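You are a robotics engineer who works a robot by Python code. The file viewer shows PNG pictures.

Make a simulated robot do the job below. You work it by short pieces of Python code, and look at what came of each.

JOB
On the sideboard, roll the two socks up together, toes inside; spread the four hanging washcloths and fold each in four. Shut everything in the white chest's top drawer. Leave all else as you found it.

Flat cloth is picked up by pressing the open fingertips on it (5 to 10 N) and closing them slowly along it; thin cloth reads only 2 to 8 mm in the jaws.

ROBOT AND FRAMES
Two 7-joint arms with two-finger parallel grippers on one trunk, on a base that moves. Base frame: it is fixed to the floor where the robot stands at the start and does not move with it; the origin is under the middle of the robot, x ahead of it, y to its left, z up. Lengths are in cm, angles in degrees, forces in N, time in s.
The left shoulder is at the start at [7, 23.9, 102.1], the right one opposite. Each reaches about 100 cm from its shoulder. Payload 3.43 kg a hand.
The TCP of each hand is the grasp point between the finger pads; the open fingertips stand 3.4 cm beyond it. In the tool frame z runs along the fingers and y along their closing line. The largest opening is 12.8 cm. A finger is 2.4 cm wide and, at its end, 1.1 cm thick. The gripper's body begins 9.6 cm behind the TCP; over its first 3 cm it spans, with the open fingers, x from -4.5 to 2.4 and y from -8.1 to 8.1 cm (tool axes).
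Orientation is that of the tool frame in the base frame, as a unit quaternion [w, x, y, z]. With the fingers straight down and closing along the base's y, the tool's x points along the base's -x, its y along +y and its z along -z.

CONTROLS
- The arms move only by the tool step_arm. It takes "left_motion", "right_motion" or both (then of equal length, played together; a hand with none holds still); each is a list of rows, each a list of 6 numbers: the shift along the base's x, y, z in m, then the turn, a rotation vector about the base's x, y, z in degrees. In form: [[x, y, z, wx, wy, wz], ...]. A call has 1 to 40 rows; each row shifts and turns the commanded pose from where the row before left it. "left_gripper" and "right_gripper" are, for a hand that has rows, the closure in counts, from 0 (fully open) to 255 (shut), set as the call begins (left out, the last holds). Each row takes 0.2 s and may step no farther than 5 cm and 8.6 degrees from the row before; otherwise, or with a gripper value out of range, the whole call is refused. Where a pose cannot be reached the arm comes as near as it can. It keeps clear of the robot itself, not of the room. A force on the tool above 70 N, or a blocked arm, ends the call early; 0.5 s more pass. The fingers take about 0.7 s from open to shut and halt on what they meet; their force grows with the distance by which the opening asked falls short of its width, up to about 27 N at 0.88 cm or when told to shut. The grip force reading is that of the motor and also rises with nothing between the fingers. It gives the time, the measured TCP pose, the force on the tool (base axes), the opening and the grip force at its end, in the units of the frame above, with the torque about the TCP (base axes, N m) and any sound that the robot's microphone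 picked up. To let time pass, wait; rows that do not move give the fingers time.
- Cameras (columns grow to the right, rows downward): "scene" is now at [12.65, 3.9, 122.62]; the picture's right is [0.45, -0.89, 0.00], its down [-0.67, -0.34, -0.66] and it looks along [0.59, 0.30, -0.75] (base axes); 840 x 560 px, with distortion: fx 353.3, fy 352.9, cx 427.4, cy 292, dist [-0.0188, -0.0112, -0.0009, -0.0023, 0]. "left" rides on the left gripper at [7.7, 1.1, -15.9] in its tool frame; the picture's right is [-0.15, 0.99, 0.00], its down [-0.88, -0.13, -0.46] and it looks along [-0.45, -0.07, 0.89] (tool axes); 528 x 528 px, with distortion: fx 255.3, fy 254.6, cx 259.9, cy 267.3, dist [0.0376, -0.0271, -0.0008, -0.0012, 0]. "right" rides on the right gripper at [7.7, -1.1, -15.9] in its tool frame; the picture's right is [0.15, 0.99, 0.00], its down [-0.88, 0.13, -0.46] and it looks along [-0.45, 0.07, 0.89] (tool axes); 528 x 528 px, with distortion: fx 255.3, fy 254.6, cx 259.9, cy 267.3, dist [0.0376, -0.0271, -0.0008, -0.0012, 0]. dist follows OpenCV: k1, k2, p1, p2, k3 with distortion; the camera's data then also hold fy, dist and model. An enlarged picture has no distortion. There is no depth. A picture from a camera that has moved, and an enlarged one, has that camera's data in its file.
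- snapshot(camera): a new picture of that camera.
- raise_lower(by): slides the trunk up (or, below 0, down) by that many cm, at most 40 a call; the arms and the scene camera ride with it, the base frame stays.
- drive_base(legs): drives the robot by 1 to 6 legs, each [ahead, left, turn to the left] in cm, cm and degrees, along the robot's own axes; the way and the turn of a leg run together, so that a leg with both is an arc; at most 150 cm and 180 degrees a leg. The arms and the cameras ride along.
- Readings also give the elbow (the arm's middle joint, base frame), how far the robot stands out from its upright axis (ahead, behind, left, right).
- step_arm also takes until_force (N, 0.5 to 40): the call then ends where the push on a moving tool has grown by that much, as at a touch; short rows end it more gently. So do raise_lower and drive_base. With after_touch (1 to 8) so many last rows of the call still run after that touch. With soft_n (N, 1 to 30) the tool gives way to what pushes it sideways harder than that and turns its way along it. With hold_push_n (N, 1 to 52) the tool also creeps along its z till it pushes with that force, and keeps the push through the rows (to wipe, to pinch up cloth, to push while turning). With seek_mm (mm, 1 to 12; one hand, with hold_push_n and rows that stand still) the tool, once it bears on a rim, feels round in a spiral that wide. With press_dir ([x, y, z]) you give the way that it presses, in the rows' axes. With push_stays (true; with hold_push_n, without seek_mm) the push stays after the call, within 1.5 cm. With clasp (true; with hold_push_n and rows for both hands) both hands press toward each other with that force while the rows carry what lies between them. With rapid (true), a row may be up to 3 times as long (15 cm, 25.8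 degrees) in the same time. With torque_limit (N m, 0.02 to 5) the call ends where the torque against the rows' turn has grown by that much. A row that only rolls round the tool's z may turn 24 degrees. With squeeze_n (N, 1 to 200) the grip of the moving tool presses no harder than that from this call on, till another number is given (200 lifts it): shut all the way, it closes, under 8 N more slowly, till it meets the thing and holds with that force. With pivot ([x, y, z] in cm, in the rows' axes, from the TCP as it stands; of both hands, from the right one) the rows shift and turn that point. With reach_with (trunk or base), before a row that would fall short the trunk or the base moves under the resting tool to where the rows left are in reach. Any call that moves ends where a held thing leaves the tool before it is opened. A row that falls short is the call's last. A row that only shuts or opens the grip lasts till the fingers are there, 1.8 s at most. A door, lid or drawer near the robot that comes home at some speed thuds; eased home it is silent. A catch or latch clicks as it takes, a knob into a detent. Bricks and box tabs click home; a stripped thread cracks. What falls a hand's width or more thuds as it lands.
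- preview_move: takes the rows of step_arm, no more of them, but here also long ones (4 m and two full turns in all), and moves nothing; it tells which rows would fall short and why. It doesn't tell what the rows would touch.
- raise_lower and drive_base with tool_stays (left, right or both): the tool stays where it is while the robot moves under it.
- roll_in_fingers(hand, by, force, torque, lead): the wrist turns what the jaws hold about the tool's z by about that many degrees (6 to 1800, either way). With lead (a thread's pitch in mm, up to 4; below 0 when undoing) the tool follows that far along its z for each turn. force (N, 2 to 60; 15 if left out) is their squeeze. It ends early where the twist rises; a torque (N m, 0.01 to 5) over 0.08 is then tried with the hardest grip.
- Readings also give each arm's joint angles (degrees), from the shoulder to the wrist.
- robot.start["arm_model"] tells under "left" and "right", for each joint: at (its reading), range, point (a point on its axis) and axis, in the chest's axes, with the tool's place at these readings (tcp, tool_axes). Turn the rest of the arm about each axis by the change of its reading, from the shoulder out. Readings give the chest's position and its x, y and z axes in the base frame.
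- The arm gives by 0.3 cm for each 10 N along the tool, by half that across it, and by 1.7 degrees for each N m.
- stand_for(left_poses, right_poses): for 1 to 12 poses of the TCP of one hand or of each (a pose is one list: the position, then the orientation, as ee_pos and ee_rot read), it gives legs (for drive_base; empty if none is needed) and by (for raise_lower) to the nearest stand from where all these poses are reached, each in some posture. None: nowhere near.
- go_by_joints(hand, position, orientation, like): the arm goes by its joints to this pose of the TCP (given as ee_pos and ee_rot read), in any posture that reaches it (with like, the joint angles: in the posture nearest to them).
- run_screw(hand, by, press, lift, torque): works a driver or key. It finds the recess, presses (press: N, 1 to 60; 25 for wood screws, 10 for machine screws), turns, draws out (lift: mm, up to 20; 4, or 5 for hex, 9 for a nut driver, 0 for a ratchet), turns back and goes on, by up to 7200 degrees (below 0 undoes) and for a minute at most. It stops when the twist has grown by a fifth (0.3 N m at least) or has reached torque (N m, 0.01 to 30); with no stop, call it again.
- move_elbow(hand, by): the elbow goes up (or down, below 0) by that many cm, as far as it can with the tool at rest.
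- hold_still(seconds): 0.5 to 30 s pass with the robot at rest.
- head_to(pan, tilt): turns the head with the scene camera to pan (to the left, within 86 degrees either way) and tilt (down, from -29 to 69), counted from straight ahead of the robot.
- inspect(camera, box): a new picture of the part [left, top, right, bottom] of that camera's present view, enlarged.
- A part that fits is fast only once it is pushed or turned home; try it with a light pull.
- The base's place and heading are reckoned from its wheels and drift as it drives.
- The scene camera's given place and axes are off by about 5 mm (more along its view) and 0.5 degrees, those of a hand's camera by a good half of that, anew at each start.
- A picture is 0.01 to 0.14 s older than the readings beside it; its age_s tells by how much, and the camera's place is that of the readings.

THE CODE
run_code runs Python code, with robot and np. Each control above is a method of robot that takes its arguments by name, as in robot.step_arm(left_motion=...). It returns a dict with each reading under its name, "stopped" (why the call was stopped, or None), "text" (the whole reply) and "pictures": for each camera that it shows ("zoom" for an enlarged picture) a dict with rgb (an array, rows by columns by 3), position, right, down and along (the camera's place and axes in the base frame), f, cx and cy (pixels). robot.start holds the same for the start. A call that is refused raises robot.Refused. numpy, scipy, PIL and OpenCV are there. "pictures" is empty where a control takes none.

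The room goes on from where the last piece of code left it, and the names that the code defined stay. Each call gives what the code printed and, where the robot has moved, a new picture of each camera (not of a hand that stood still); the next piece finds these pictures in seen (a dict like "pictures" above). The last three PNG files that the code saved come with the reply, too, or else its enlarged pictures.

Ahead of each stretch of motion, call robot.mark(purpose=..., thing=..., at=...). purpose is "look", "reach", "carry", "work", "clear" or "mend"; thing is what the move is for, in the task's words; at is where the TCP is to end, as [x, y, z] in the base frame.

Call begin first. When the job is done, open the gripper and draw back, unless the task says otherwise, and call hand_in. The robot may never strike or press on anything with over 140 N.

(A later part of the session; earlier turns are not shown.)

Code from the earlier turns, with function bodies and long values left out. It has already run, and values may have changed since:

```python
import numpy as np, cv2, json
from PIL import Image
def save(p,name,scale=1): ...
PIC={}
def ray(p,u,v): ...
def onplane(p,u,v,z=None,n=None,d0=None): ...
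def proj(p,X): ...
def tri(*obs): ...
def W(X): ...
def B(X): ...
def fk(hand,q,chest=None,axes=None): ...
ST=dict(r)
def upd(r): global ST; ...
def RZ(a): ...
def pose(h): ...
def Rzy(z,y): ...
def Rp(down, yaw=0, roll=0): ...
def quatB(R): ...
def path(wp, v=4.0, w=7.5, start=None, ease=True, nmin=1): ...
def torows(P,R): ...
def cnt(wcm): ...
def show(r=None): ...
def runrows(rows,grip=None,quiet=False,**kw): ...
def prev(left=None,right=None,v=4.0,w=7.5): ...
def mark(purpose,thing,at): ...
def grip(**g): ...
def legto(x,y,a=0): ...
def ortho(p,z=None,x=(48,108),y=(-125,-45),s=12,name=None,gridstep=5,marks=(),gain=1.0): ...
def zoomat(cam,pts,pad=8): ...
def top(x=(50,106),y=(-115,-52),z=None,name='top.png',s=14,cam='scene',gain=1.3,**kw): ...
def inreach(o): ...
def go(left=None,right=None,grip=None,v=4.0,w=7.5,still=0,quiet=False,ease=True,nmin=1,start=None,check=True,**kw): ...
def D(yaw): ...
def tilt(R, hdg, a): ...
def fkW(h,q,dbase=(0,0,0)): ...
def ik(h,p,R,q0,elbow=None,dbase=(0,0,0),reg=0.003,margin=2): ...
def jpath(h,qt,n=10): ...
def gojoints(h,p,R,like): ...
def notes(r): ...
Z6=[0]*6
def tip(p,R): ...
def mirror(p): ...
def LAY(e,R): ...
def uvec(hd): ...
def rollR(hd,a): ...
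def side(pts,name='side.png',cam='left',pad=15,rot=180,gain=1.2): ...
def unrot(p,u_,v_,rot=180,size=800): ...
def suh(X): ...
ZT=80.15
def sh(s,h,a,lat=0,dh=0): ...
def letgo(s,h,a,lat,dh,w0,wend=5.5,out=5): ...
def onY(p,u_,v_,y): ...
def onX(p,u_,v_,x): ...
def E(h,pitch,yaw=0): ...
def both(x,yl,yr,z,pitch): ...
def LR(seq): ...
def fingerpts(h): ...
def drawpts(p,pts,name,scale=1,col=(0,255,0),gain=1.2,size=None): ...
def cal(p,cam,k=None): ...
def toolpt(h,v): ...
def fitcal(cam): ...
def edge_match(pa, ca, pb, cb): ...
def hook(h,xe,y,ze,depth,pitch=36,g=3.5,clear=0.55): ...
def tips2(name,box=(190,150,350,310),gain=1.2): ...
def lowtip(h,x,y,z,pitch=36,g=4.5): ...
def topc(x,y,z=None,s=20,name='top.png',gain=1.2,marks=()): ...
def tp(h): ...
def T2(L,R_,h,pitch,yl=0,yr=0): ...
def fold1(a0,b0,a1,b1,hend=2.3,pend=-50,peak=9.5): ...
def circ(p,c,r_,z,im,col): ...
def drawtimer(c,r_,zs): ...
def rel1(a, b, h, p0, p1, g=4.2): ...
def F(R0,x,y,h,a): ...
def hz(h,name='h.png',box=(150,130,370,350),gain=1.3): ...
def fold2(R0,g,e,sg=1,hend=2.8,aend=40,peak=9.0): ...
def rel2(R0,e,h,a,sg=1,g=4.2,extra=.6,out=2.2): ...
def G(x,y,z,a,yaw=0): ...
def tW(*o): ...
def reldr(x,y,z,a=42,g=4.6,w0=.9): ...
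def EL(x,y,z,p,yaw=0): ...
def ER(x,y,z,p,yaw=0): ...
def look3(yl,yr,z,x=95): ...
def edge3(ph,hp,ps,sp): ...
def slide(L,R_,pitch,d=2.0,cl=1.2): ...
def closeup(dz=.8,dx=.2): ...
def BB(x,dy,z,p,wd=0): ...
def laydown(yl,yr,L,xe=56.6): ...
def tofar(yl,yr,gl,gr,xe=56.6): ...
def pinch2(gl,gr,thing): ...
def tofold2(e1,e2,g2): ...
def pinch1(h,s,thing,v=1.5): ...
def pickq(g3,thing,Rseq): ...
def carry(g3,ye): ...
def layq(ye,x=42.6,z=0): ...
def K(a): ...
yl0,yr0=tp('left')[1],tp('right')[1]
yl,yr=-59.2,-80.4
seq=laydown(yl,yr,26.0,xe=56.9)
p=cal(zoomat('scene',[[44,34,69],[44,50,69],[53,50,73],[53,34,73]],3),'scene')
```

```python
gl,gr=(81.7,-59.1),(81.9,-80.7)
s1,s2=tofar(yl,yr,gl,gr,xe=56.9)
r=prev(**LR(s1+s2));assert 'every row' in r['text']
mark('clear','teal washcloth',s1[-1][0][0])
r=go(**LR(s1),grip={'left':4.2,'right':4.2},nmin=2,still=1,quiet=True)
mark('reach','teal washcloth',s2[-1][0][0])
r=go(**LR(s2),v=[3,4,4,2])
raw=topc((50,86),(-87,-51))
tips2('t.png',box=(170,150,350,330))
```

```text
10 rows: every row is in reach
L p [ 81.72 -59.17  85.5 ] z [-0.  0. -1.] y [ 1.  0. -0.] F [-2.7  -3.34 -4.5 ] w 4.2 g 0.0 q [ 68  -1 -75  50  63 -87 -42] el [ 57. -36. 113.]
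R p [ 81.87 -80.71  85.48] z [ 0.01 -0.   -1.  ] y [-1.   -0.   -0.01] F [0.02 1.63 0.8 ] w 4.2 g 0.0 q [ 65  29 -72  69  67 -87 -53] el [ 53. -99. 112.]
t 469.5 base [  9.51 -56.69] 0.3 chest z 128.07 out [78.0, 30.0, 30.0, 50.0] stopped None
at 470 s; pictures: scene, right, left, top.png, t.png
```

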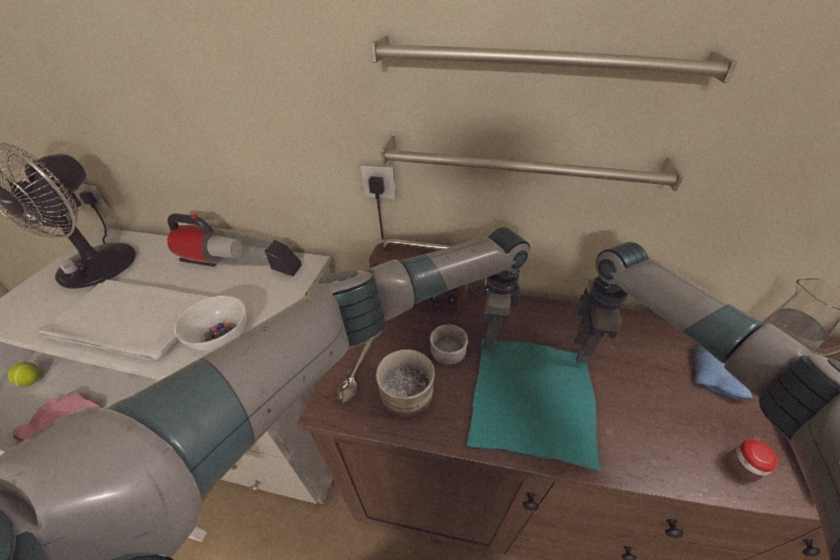

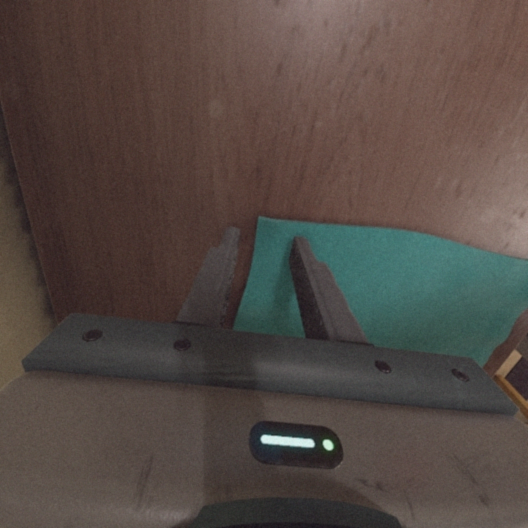

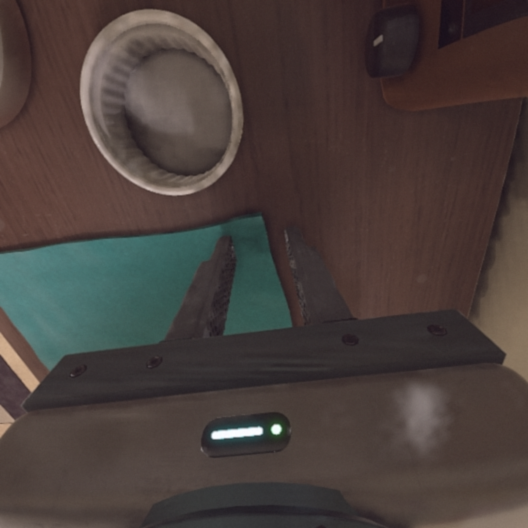

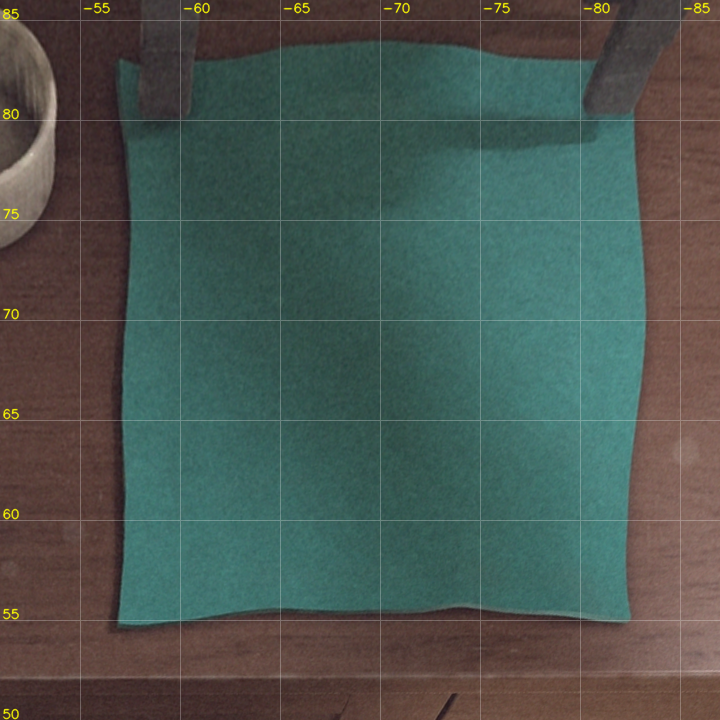

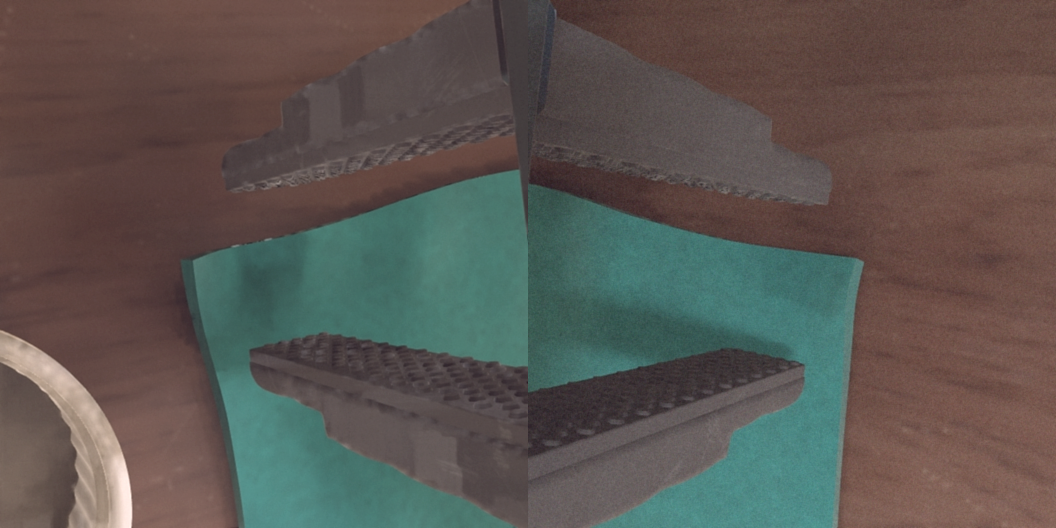

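```python
r=pinch2(gl,gr,'teal washcloth')
raw=topc((50,86),(-87,-51))
tips2('t.png',box=(210,190,320,300),gain=1.4)
```

```text
L p [ 81.67 -59.11  83.92] z [-0.  0. -1.] y [ 1. -0. -0.] F [-4.27 -3.54  4.  ] w 0.35 g 17.4 q [ 67  -2 -75  47  62 -85 -44] el [ 56. -37. 112.]
R p [ 81.93 -80.64  83.73] z [-0.01 -0.   -1.  ] y [-1.    0.    0.01] F [-1.53  2.04  5.3 ] w 0.45 g 16.7 q [ 64  27 -72  65  67 -86 -54] el [ 53. -98. 112.]
t 474.0 base [  9.51 -56.69] 0.3 chest z 128.08 out [79.0, 30.0, 30.0, 49.0] stopped None
at 474 s; pictures: scene, right, left, top.png, t.png
```

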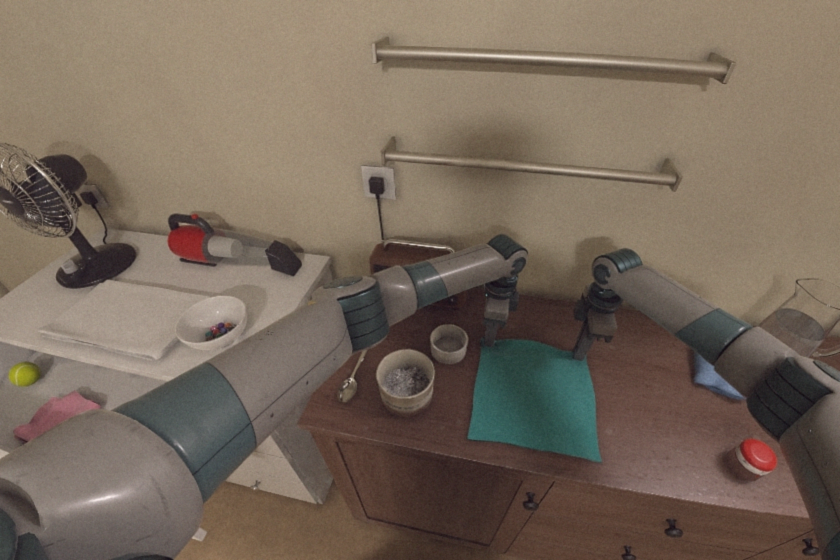

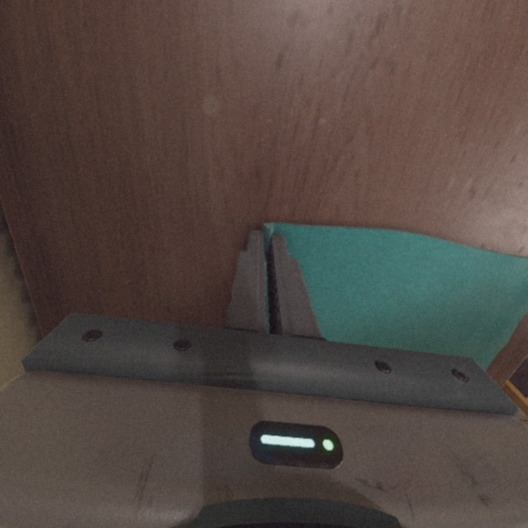

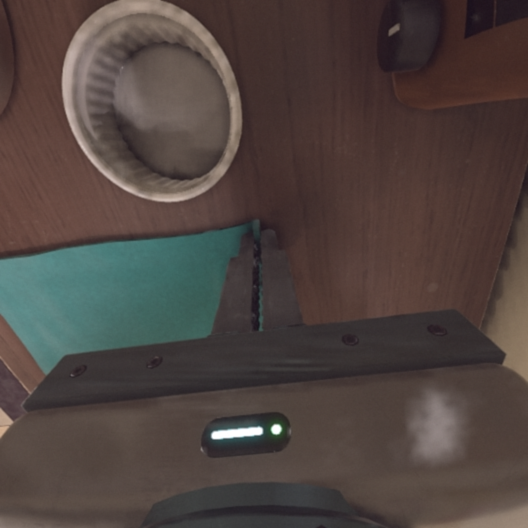

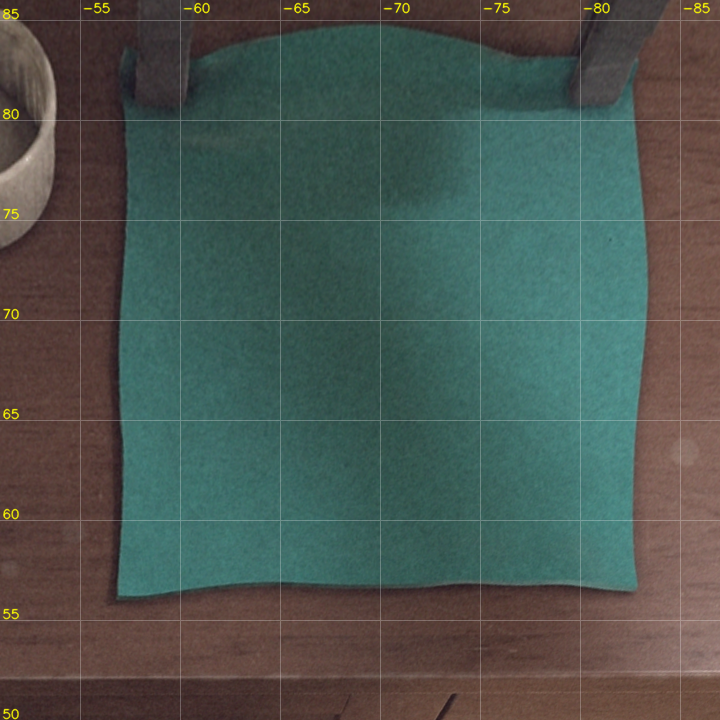

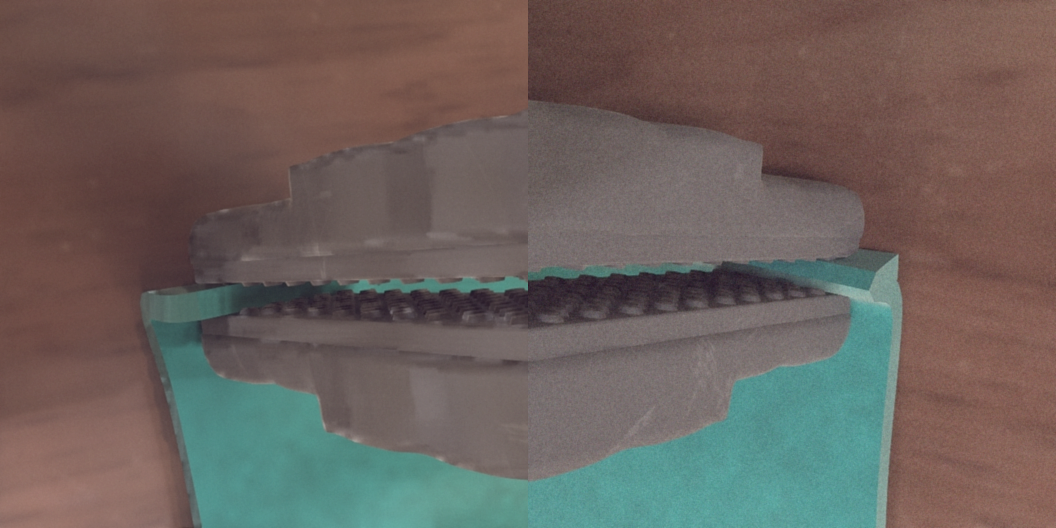

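```python
e1,e2=(58.9,-59.0),(59.15,-80.75)
seq=fold1(gl,gr,e1,e2)
mark('work','fold teal washcloth',seq[-1][0][0])
r=go(**LR(seq),v=[2,3,3,1.5])
raw=topc((50,80),(-87,-51))
tips2('t.png',box=(170,150,350,330))
```

```text
L p [ 56.66 -58.91  84.62] z [ 0.65 -0.01 -0.76] y [ 0.76 -0.    0.65] F [-1.37 -3.3  -3.5 ] w 0.32 g 15.7 q [  52   13  -99  122   10 -106   11] el [ 50. -26. 102.]
R p [ 56.99 -80.74  84.9 ] z [ 0.64  0.   -0.76] y [-0.76  0.   -0.64] F [-0.14  1.86  1.7 ] w 0.42 g 16.8 q [ 36  54 -80 137   4 -83  -6] el [  34. -113.  106.]
t 477.4 base [  9.51 -56.69] 0.3 chest z 128.22 out [50.0, 30.0, 38.0, 64.0] stopped None
at 477 s; pictures: scene, right, left, top.png, t.png
```

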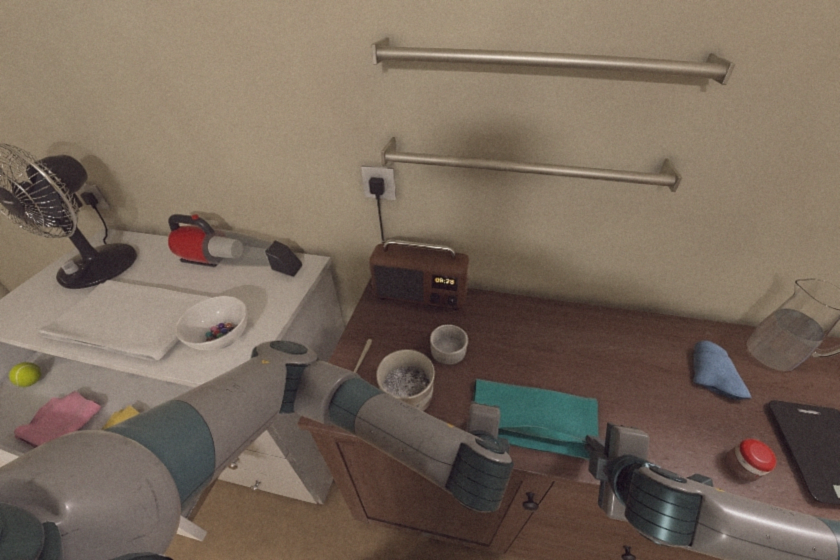

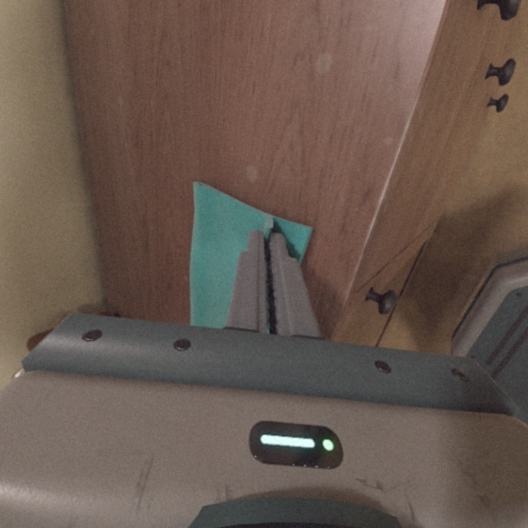

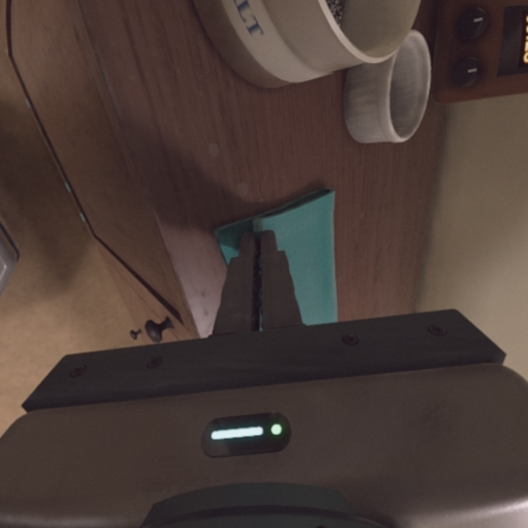

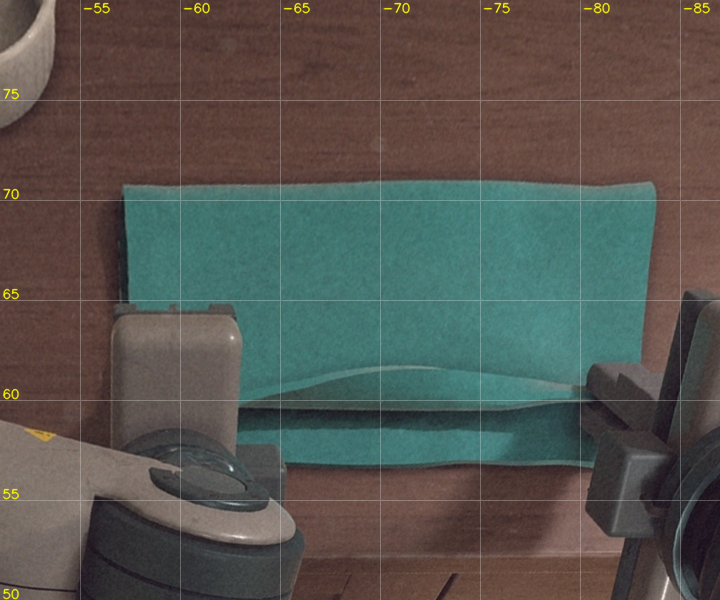

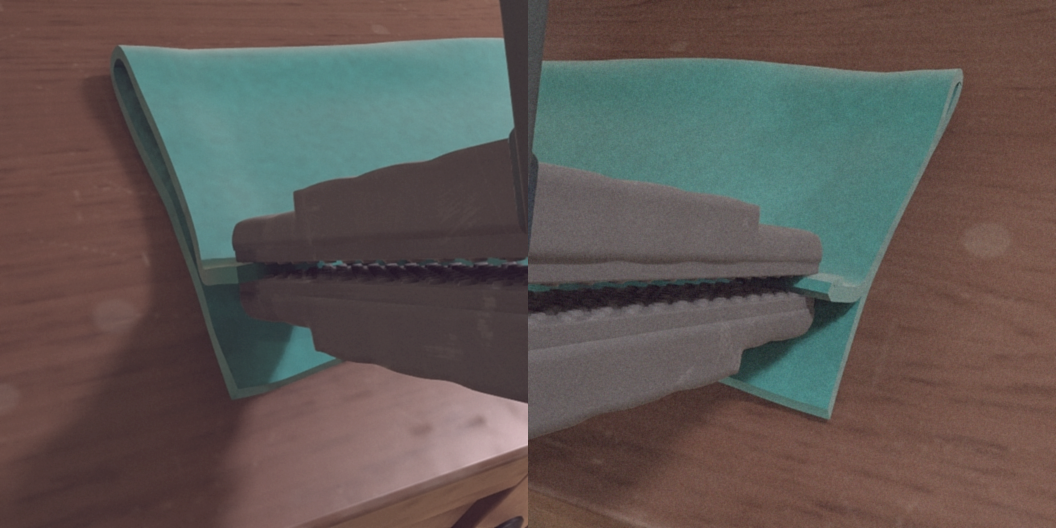

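```python
g2=(63.0,-58.7)
s1,s2,L,R_=tofold2(e1,e2,g2)
r=prev(left=[s[0] for s in s1+s2]+L,right=[s[1] for s in s1+s2]+R_);assert 'every row' in r['text']
mark('clear','teal washcloth',s2[-1][1][0])
r=go(**LR(s1),grip={'left':4.2,'right':4.2},nmin=2,still=1,quiet=True)
r=go(**LR(s2),v=[1.8,3],ease=False,quiet=True)
mark('reach','teal washcloth',R_[-1][0])
r=go(left=L,right=R_,v=[4,4,3],w=8,grip={'left':5.0,'right':4.6})
raw=topc((50,80),(-87,-51))
hz('right')
```

```text
18 rows: every row is in reach
L p [ 59.   -40.17 100.58] z [-0.   -0.01 -1.  ] y [ 0.01 -1.    0.01] F [-3.11 -4.89 -6.  ] w 5.0 g 0.0 q [ 83  41 -88 123  84 -91 -98] el [ 51.  -7. 124.]
R p [ 63.09 -58.35  86.57] z [ 0.   -0.08 -1.  ] y [-0.    1.   -0.08] F [0.  0.  0.4] w 4.62 g 0.0 q [  62   16  -80  100   62 -100   80] el [ 54. -89. 109.]
t 484.4 base [  9.51 -56.69] 0.3 chest z 128.15 out [60.0, 30.0, 56.0, 39.0] stopped None
at 484 s; pictures: scene, right, left, top.png, h.png
```

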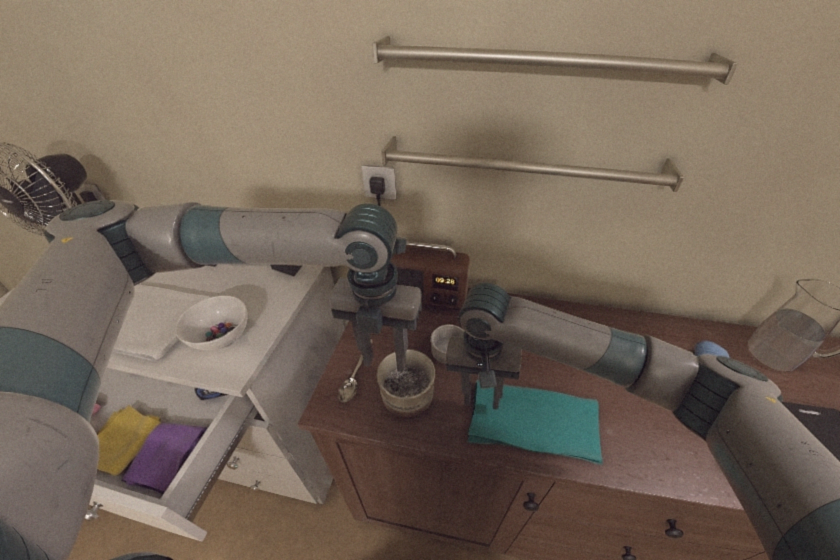

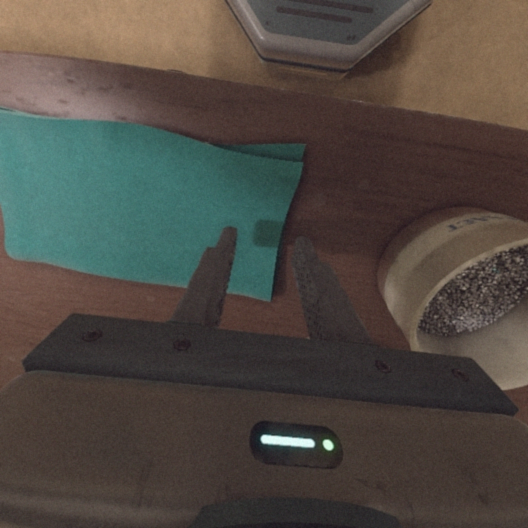

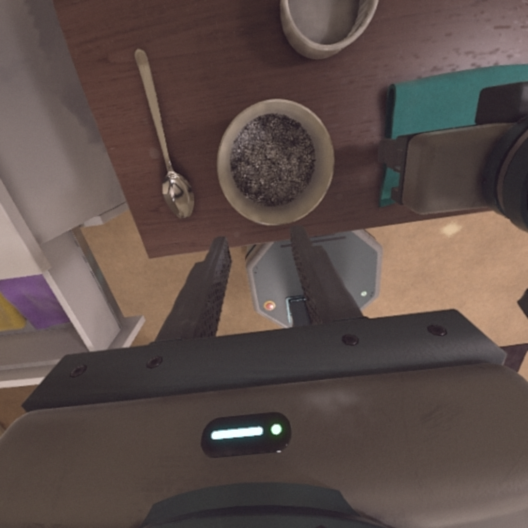

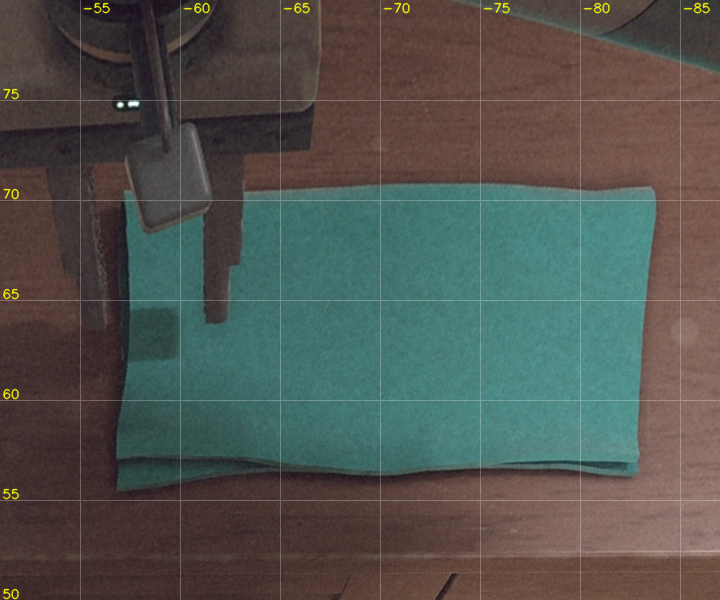

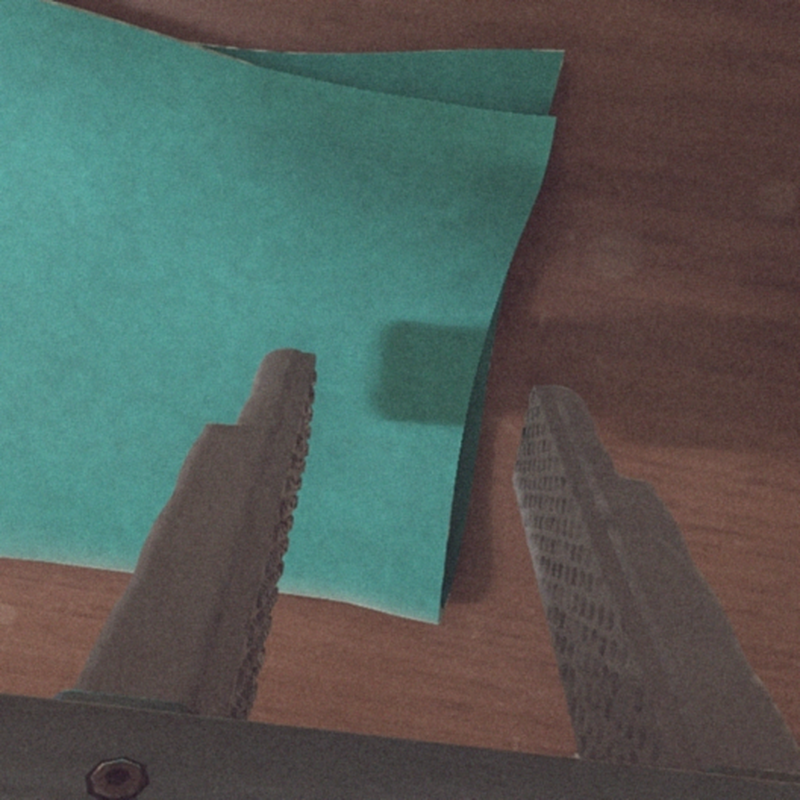

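```python
g2=(62.8,-58.6)
r=pinch1('right',[F(D(0),*g2,0.5,-5)],'teal washcloth')
raw=topc((50,80),(-87,-51))
hz('right',box=(200,170,330,300))
```

```text
L p [ 59.02 -40.19 100.59] z [-0.   -0.01 -1.  ] y [ 0.01 -1.    0.01] F [-3.44 -5.03 -6.  ] w 5.0 g 0.0 q [ 83  41 -88 123  84 -91 -98] el [ 51.  -7. 124.]
R p [ 62.72 -58.33  83.93] z [ 0.   -0.09 -1.  ] y [-0.    1.   -0.09] F [-0.39  0.08  5.  ] w 1.15 g 16.8 q [ 60  16 -82  98  60 -98  80] el [ 53. -89. 107.]
t 488.8 base [  9.51 -56.69] 0.3 chest z 128.15 out [60.0, 30.0, 56.0, 39.0] stopped None
at 489 s; pictures: scene, right, top.png, h.png
```

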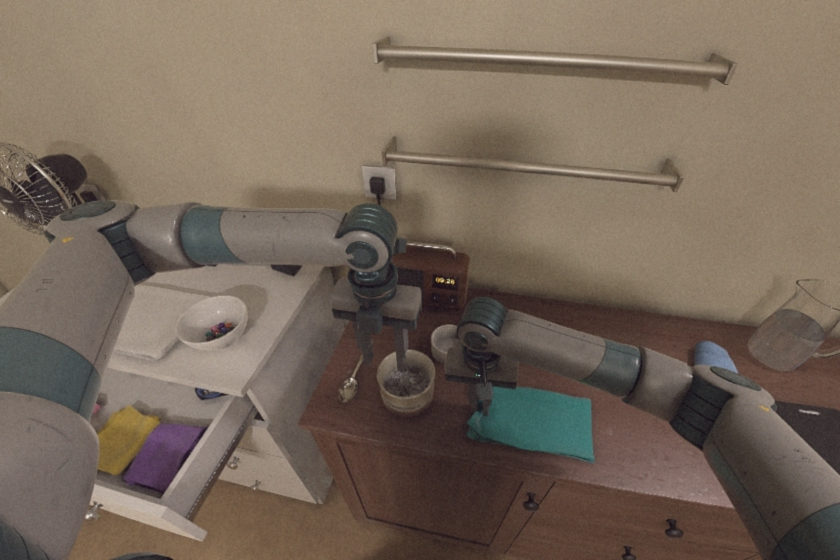

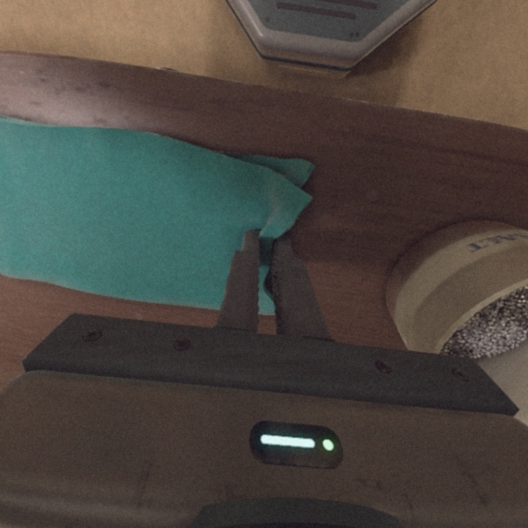

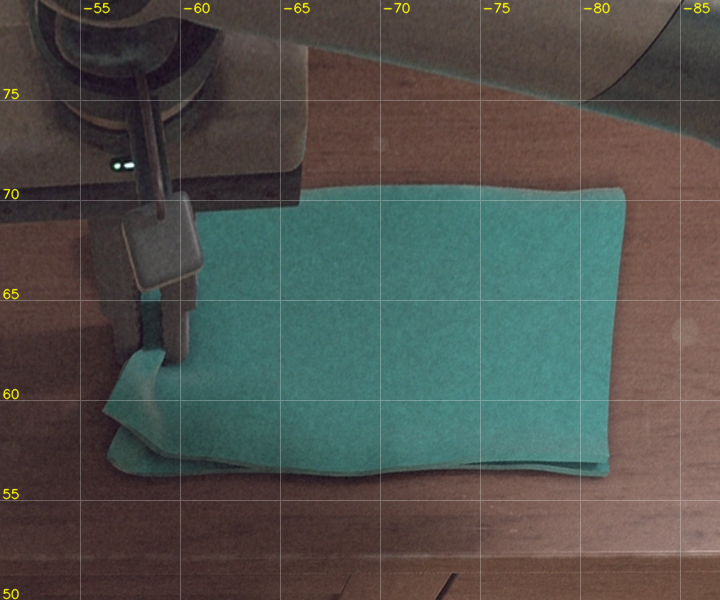

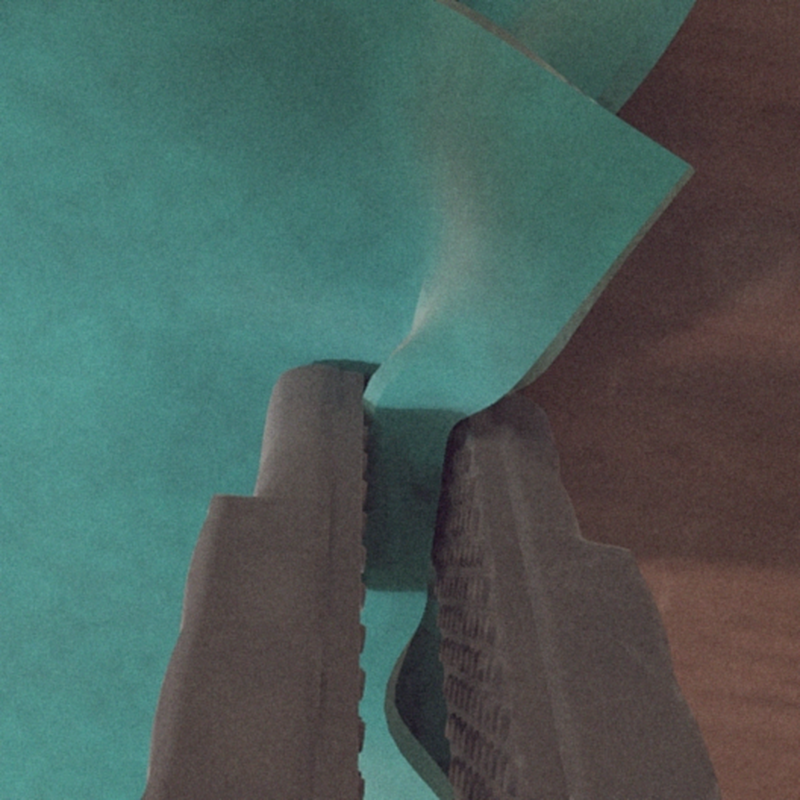

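```python
e3=(63.0,-78.7)
seq=fold2(D(0),g2,e3,hend=2.9,aend=46)
mark('work','fold teal washcloth',seq[-1][0])
r=go(right=seq,v=[2.2,2.5,2.5,2.5,1.5])
raw=topc((52,76),(-88,-62),z=ZT+1.0,s=32)
hz('right',box=(170,110,390,330))
```

```text
L p [ 59.01 -40.34 100.64] z [-0. -0. -1.] y [ 0.01 -1.    0.  ] F [-3.38 -4.22 -5.7 ] w 5.0 g 0.1 q [ 83  41 -88 123  84 -91 -98] el [ 51.  -7. 124.]
R p [ 62.97 -81.18  85.17] z [-0.    0.72 -0.7 ] y [0.01 0.7  0.72] F [ 0.45  0.73 -0.5 ] w 0.77 g 14.7 q [ 35  56 -53  98 103 -60  21] el [  34. -115.  108.]
t 493.0 base [  9.51 -56.69] 0.3 chest z 128.24 out [60.0, 30.0, 56.0, 66.0] stopped None
at 493 s; pictures: scene, right, top.png, h.png
```

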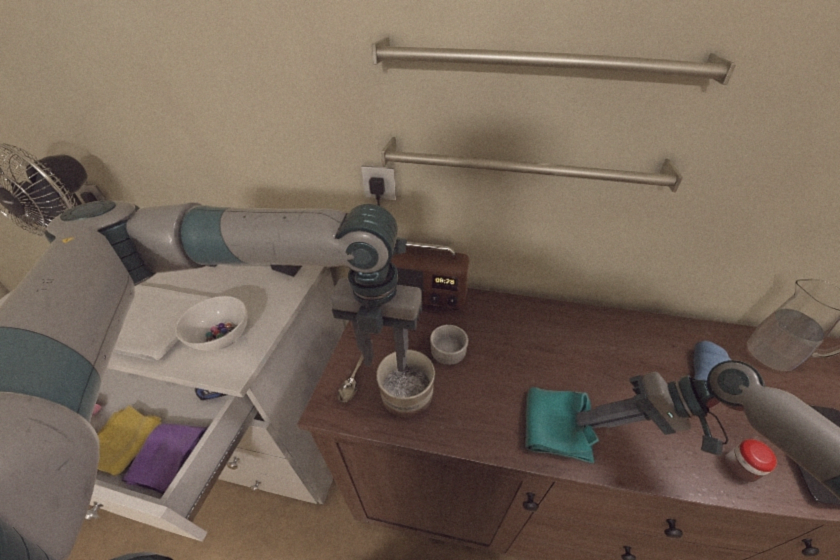

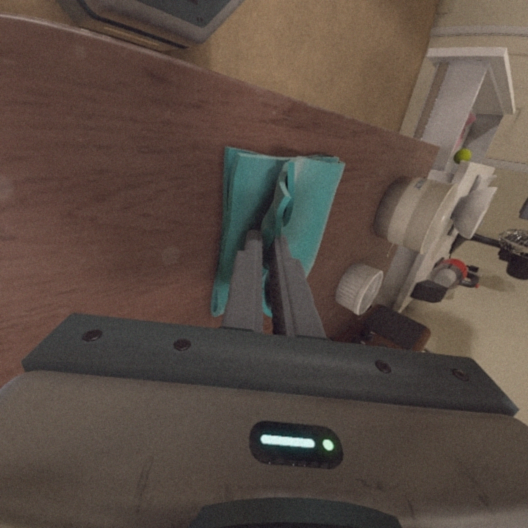

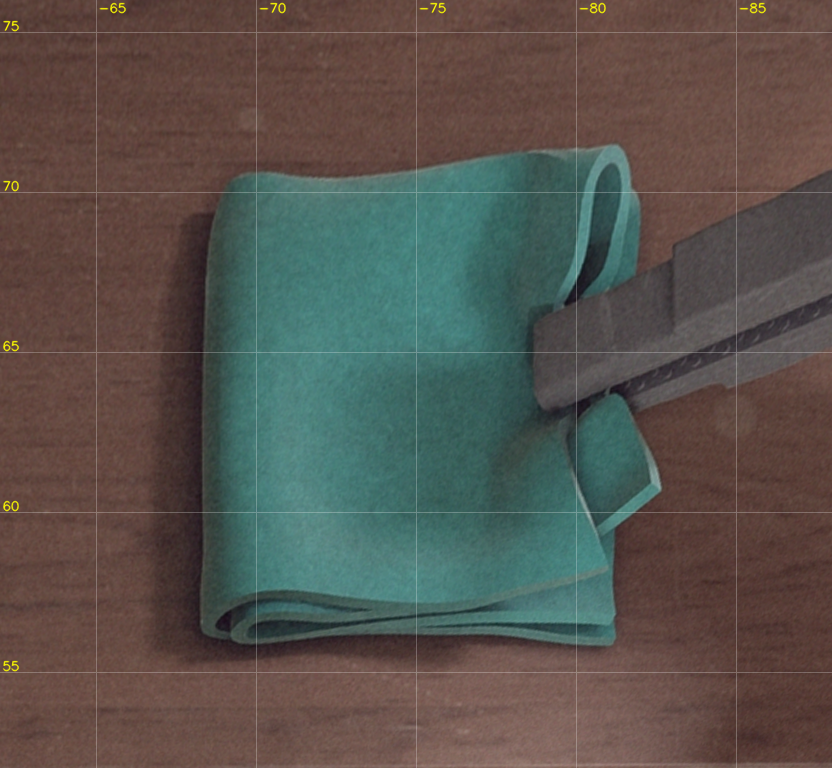

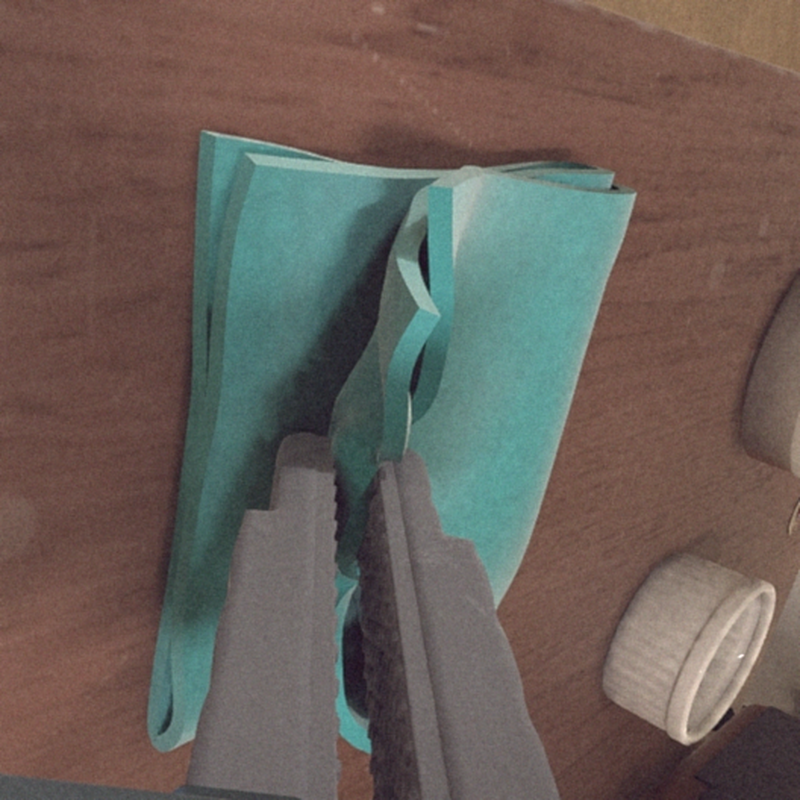

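```python
s1,s2=rel2(D(0),e3,2.9,46,g=4.8,extra=.3,out=3.0)
mark('clear','teal washcloth',s2[-1][0])
r=go(right=s1,grip={'right':4.8},nmin=2,still=1,quiet=True)
r=go(right=s2,v=[1.6,3])
raw=topc((52,76),(-88,-62),z=ZT+1.0,s=32)
hz('right',box=(170,110,390,330))
```

```text
L p [ 59.01 -40.34 100.64] z [-0. -0. -1.] y [ 0.01 -1.    0.  ] F [-3.27 -5.16 -5.8 ] w 5.0 g 0.0 q [ 83  41 -88 123  84 -91 -98] el [ 51.  -7. 124.]
R p [ 63.05 -83.64  94.57] z [ 0.    0.48 -0.88] y [-0.    0.88  0.48] F [ 0.37  0.33 -0.9 ] w 4.76 g 0.1 q [ 49  59 -55 111  91 -75  43] el [  37. -116.  114.]
t 495.5 base [  9.51 -56.69] 0.3 chest z 128.24 out [60.0, 30.0, 56.0, 68.0] stopped None
at 496 s; pictures: scene, right, top.png, h.png
```

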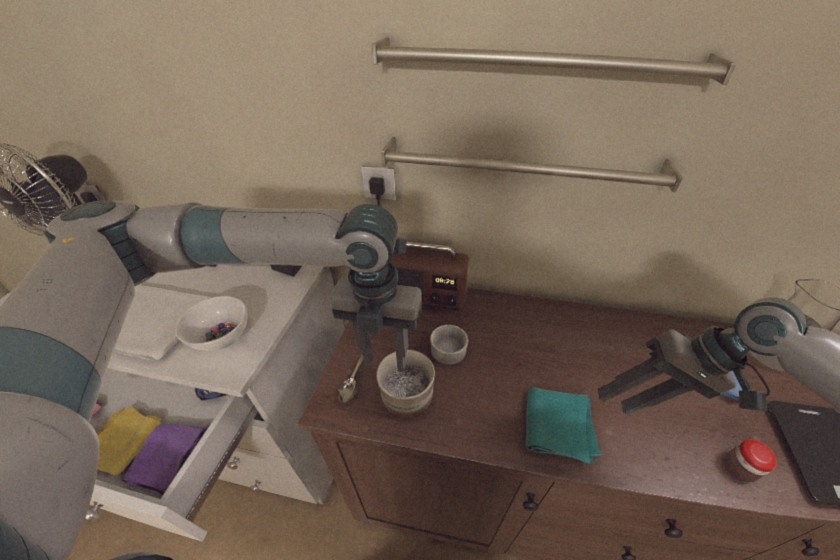

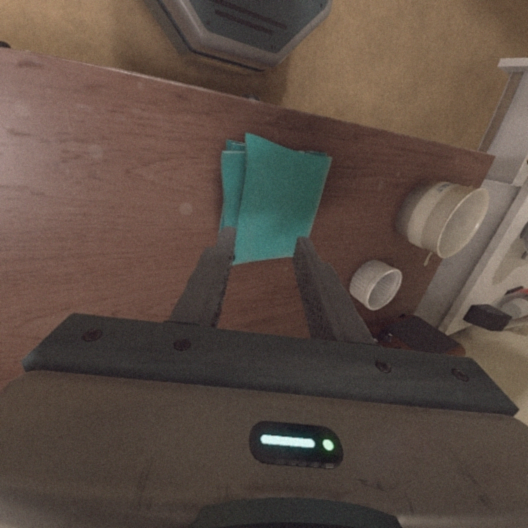

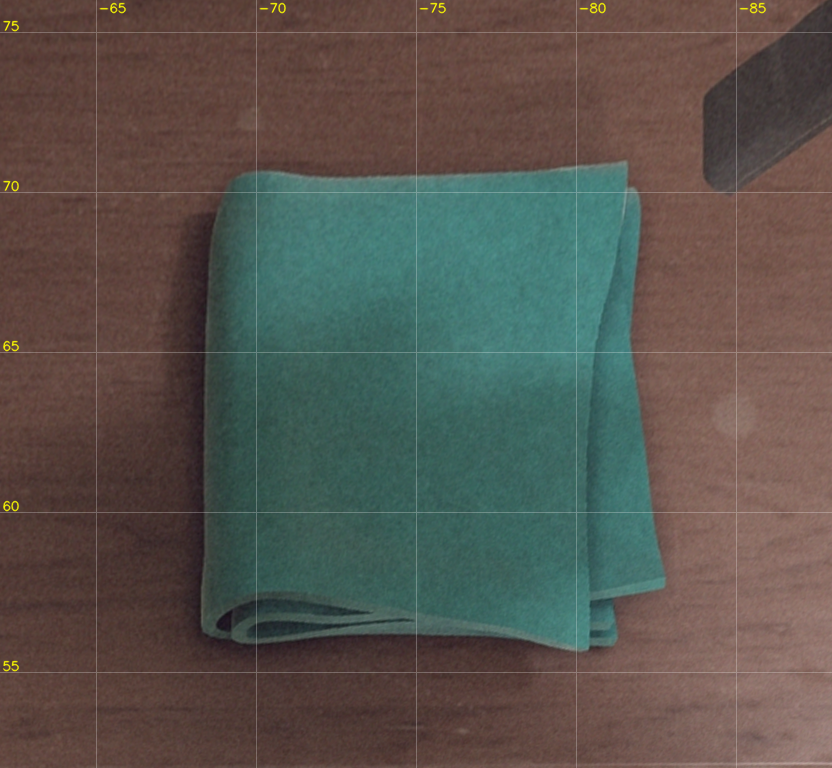

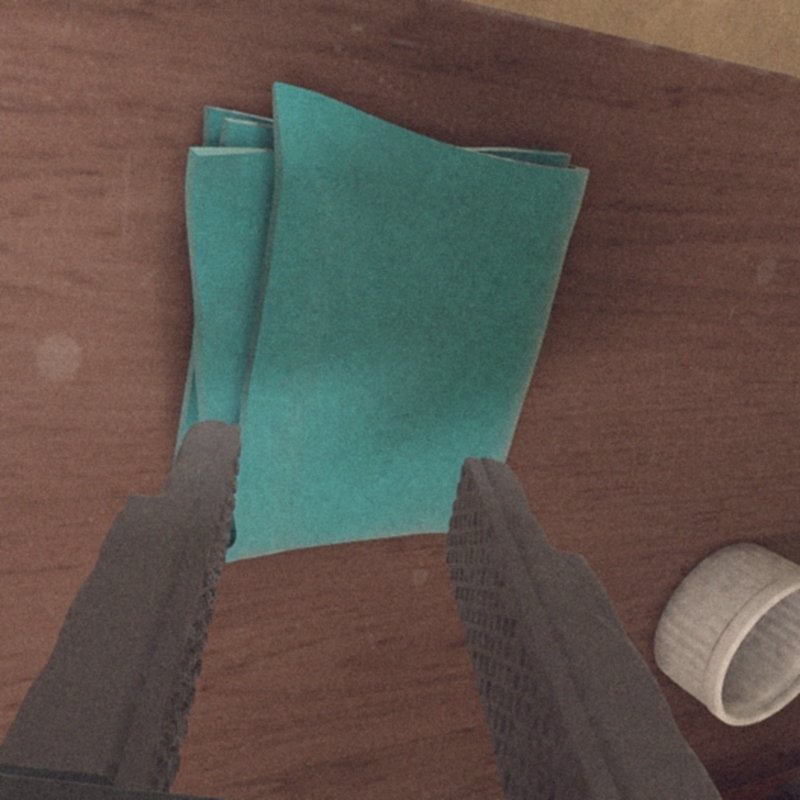

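```python
raw=topc((70,96),(-124,-100),z=ZT+1.8,s=30,gain=1.3)
for a in (0,8,12):
    R=tilt(D(0),0,a);print(a,ik('right',*tip([83,-112.3,ZT+.5],R),np.array(ST['right_joint angles'])))
print(np.round(rollR(-90,0).as_matrix(),2),np.round(D(0).as_matrix(),2))
```

```text
0 (array([ 68.1,  36.4, -69.7,  28.1,  75.5, -77.7,  -9.4]), 0.01, array([  51., -104.,  116.]))
8 (array([ 62.5,  45.5, -66.8,  47.9,  73.7, -71.5,   0.4]), 0.01, array([  46., -109.,  114.]))
12 (array([ 60. ,  48.6, -65.5,  54.3,  72.6, -67.7,   3.6]), 0.0, array([  44., -111.,  114.]))
[[ 1. -0. -0.]
 [-0. -1.  0.]
 [-0.  0. -1.]] [[-1.  0.  0.]
 [ 0.  1.  0.]
 [-0.  0. -1.]]
at 496 s; pictures: top.png
```

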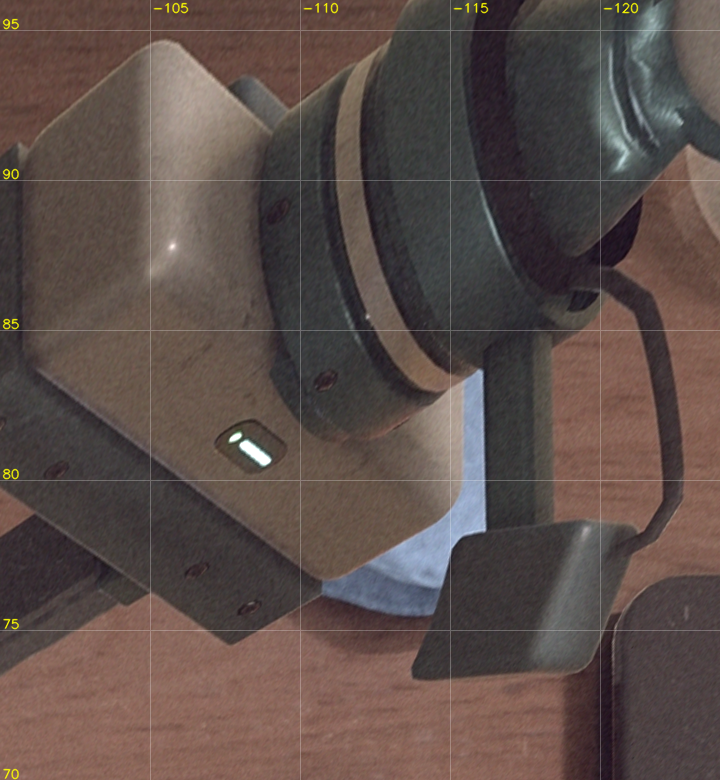

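```python
g3=(63.0,-70.0)
RS=tilt(D(0),0,8)
Lseq=[tip([61.5,g3[1]+12,ZT+11],tilt(D(-180),90,-6)),F(D(-180),*g3,4.2,-11),F(D(-180),*g3,0.8,-11)]
Rseq=[tip([73,-98,ZT+15],tilt(tilt(D(0),90,12),0,5)),tip([81,-110,ZT+12],RS),tip([82,-112.3,ZT+9],RS)]
r=prev(left=Lseq,right=Rseq);assert 'every row' in r['text']
mark('reach','folded teal washcloth',Lseq[-1][0])
go(left=Lseq,right=Rseq,v=[4,3.5,1.5],grip={'left':5.0,'right':11.2},quiet=True)
runrows({'left':[Z6]*2},hold_push_n=5,quiet=True)
r=runrows({'left':[Z6]*6},{'left':0},hold_push_n=5,squeeze_n=20)
raw=topc((52,76),(-88,-62),z=ZT+1.0,s=32)
hz('left',box=(180,150,340,310))
pr=cal(robot.snapshot(camera='right')['pictures']['right'],'right');PIC['sockR']=pr
raw=ortho(pr,ZT+1.8,(70,96),(-124,-100),30,'b.png',gain=1.2)
```

```text
11 rows: every row is in reach
L p [ 63.03 -69.75  84.18] z [ 0.   -0.21 -0.98] y [-0.   -0.98  0.21] F [-3.79 -8.83  6.2 ] w 1.68 g 14.6 q [ 68   6 -92  89  69 -73 -96] el [ 56. -32. 112.]
R p [  81.55 -112.33   92.51] z [ 0.14 -0.   -0.99] y [ 0.  1. -0.] F [-0.2   0.04  0.4 ] w 11.23 g 0.0 q [ 65  51 -62  60  72 -82   6] el [  44. -112.  118.]
t 502.0 base [  9.51 -56.69] 0.3 chest z 128.21 out [75.0, 30.0, 31.0, 64.0] stopped None
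at 502 s; pictures: scene, right, left, top.png, h.png, b.png
```

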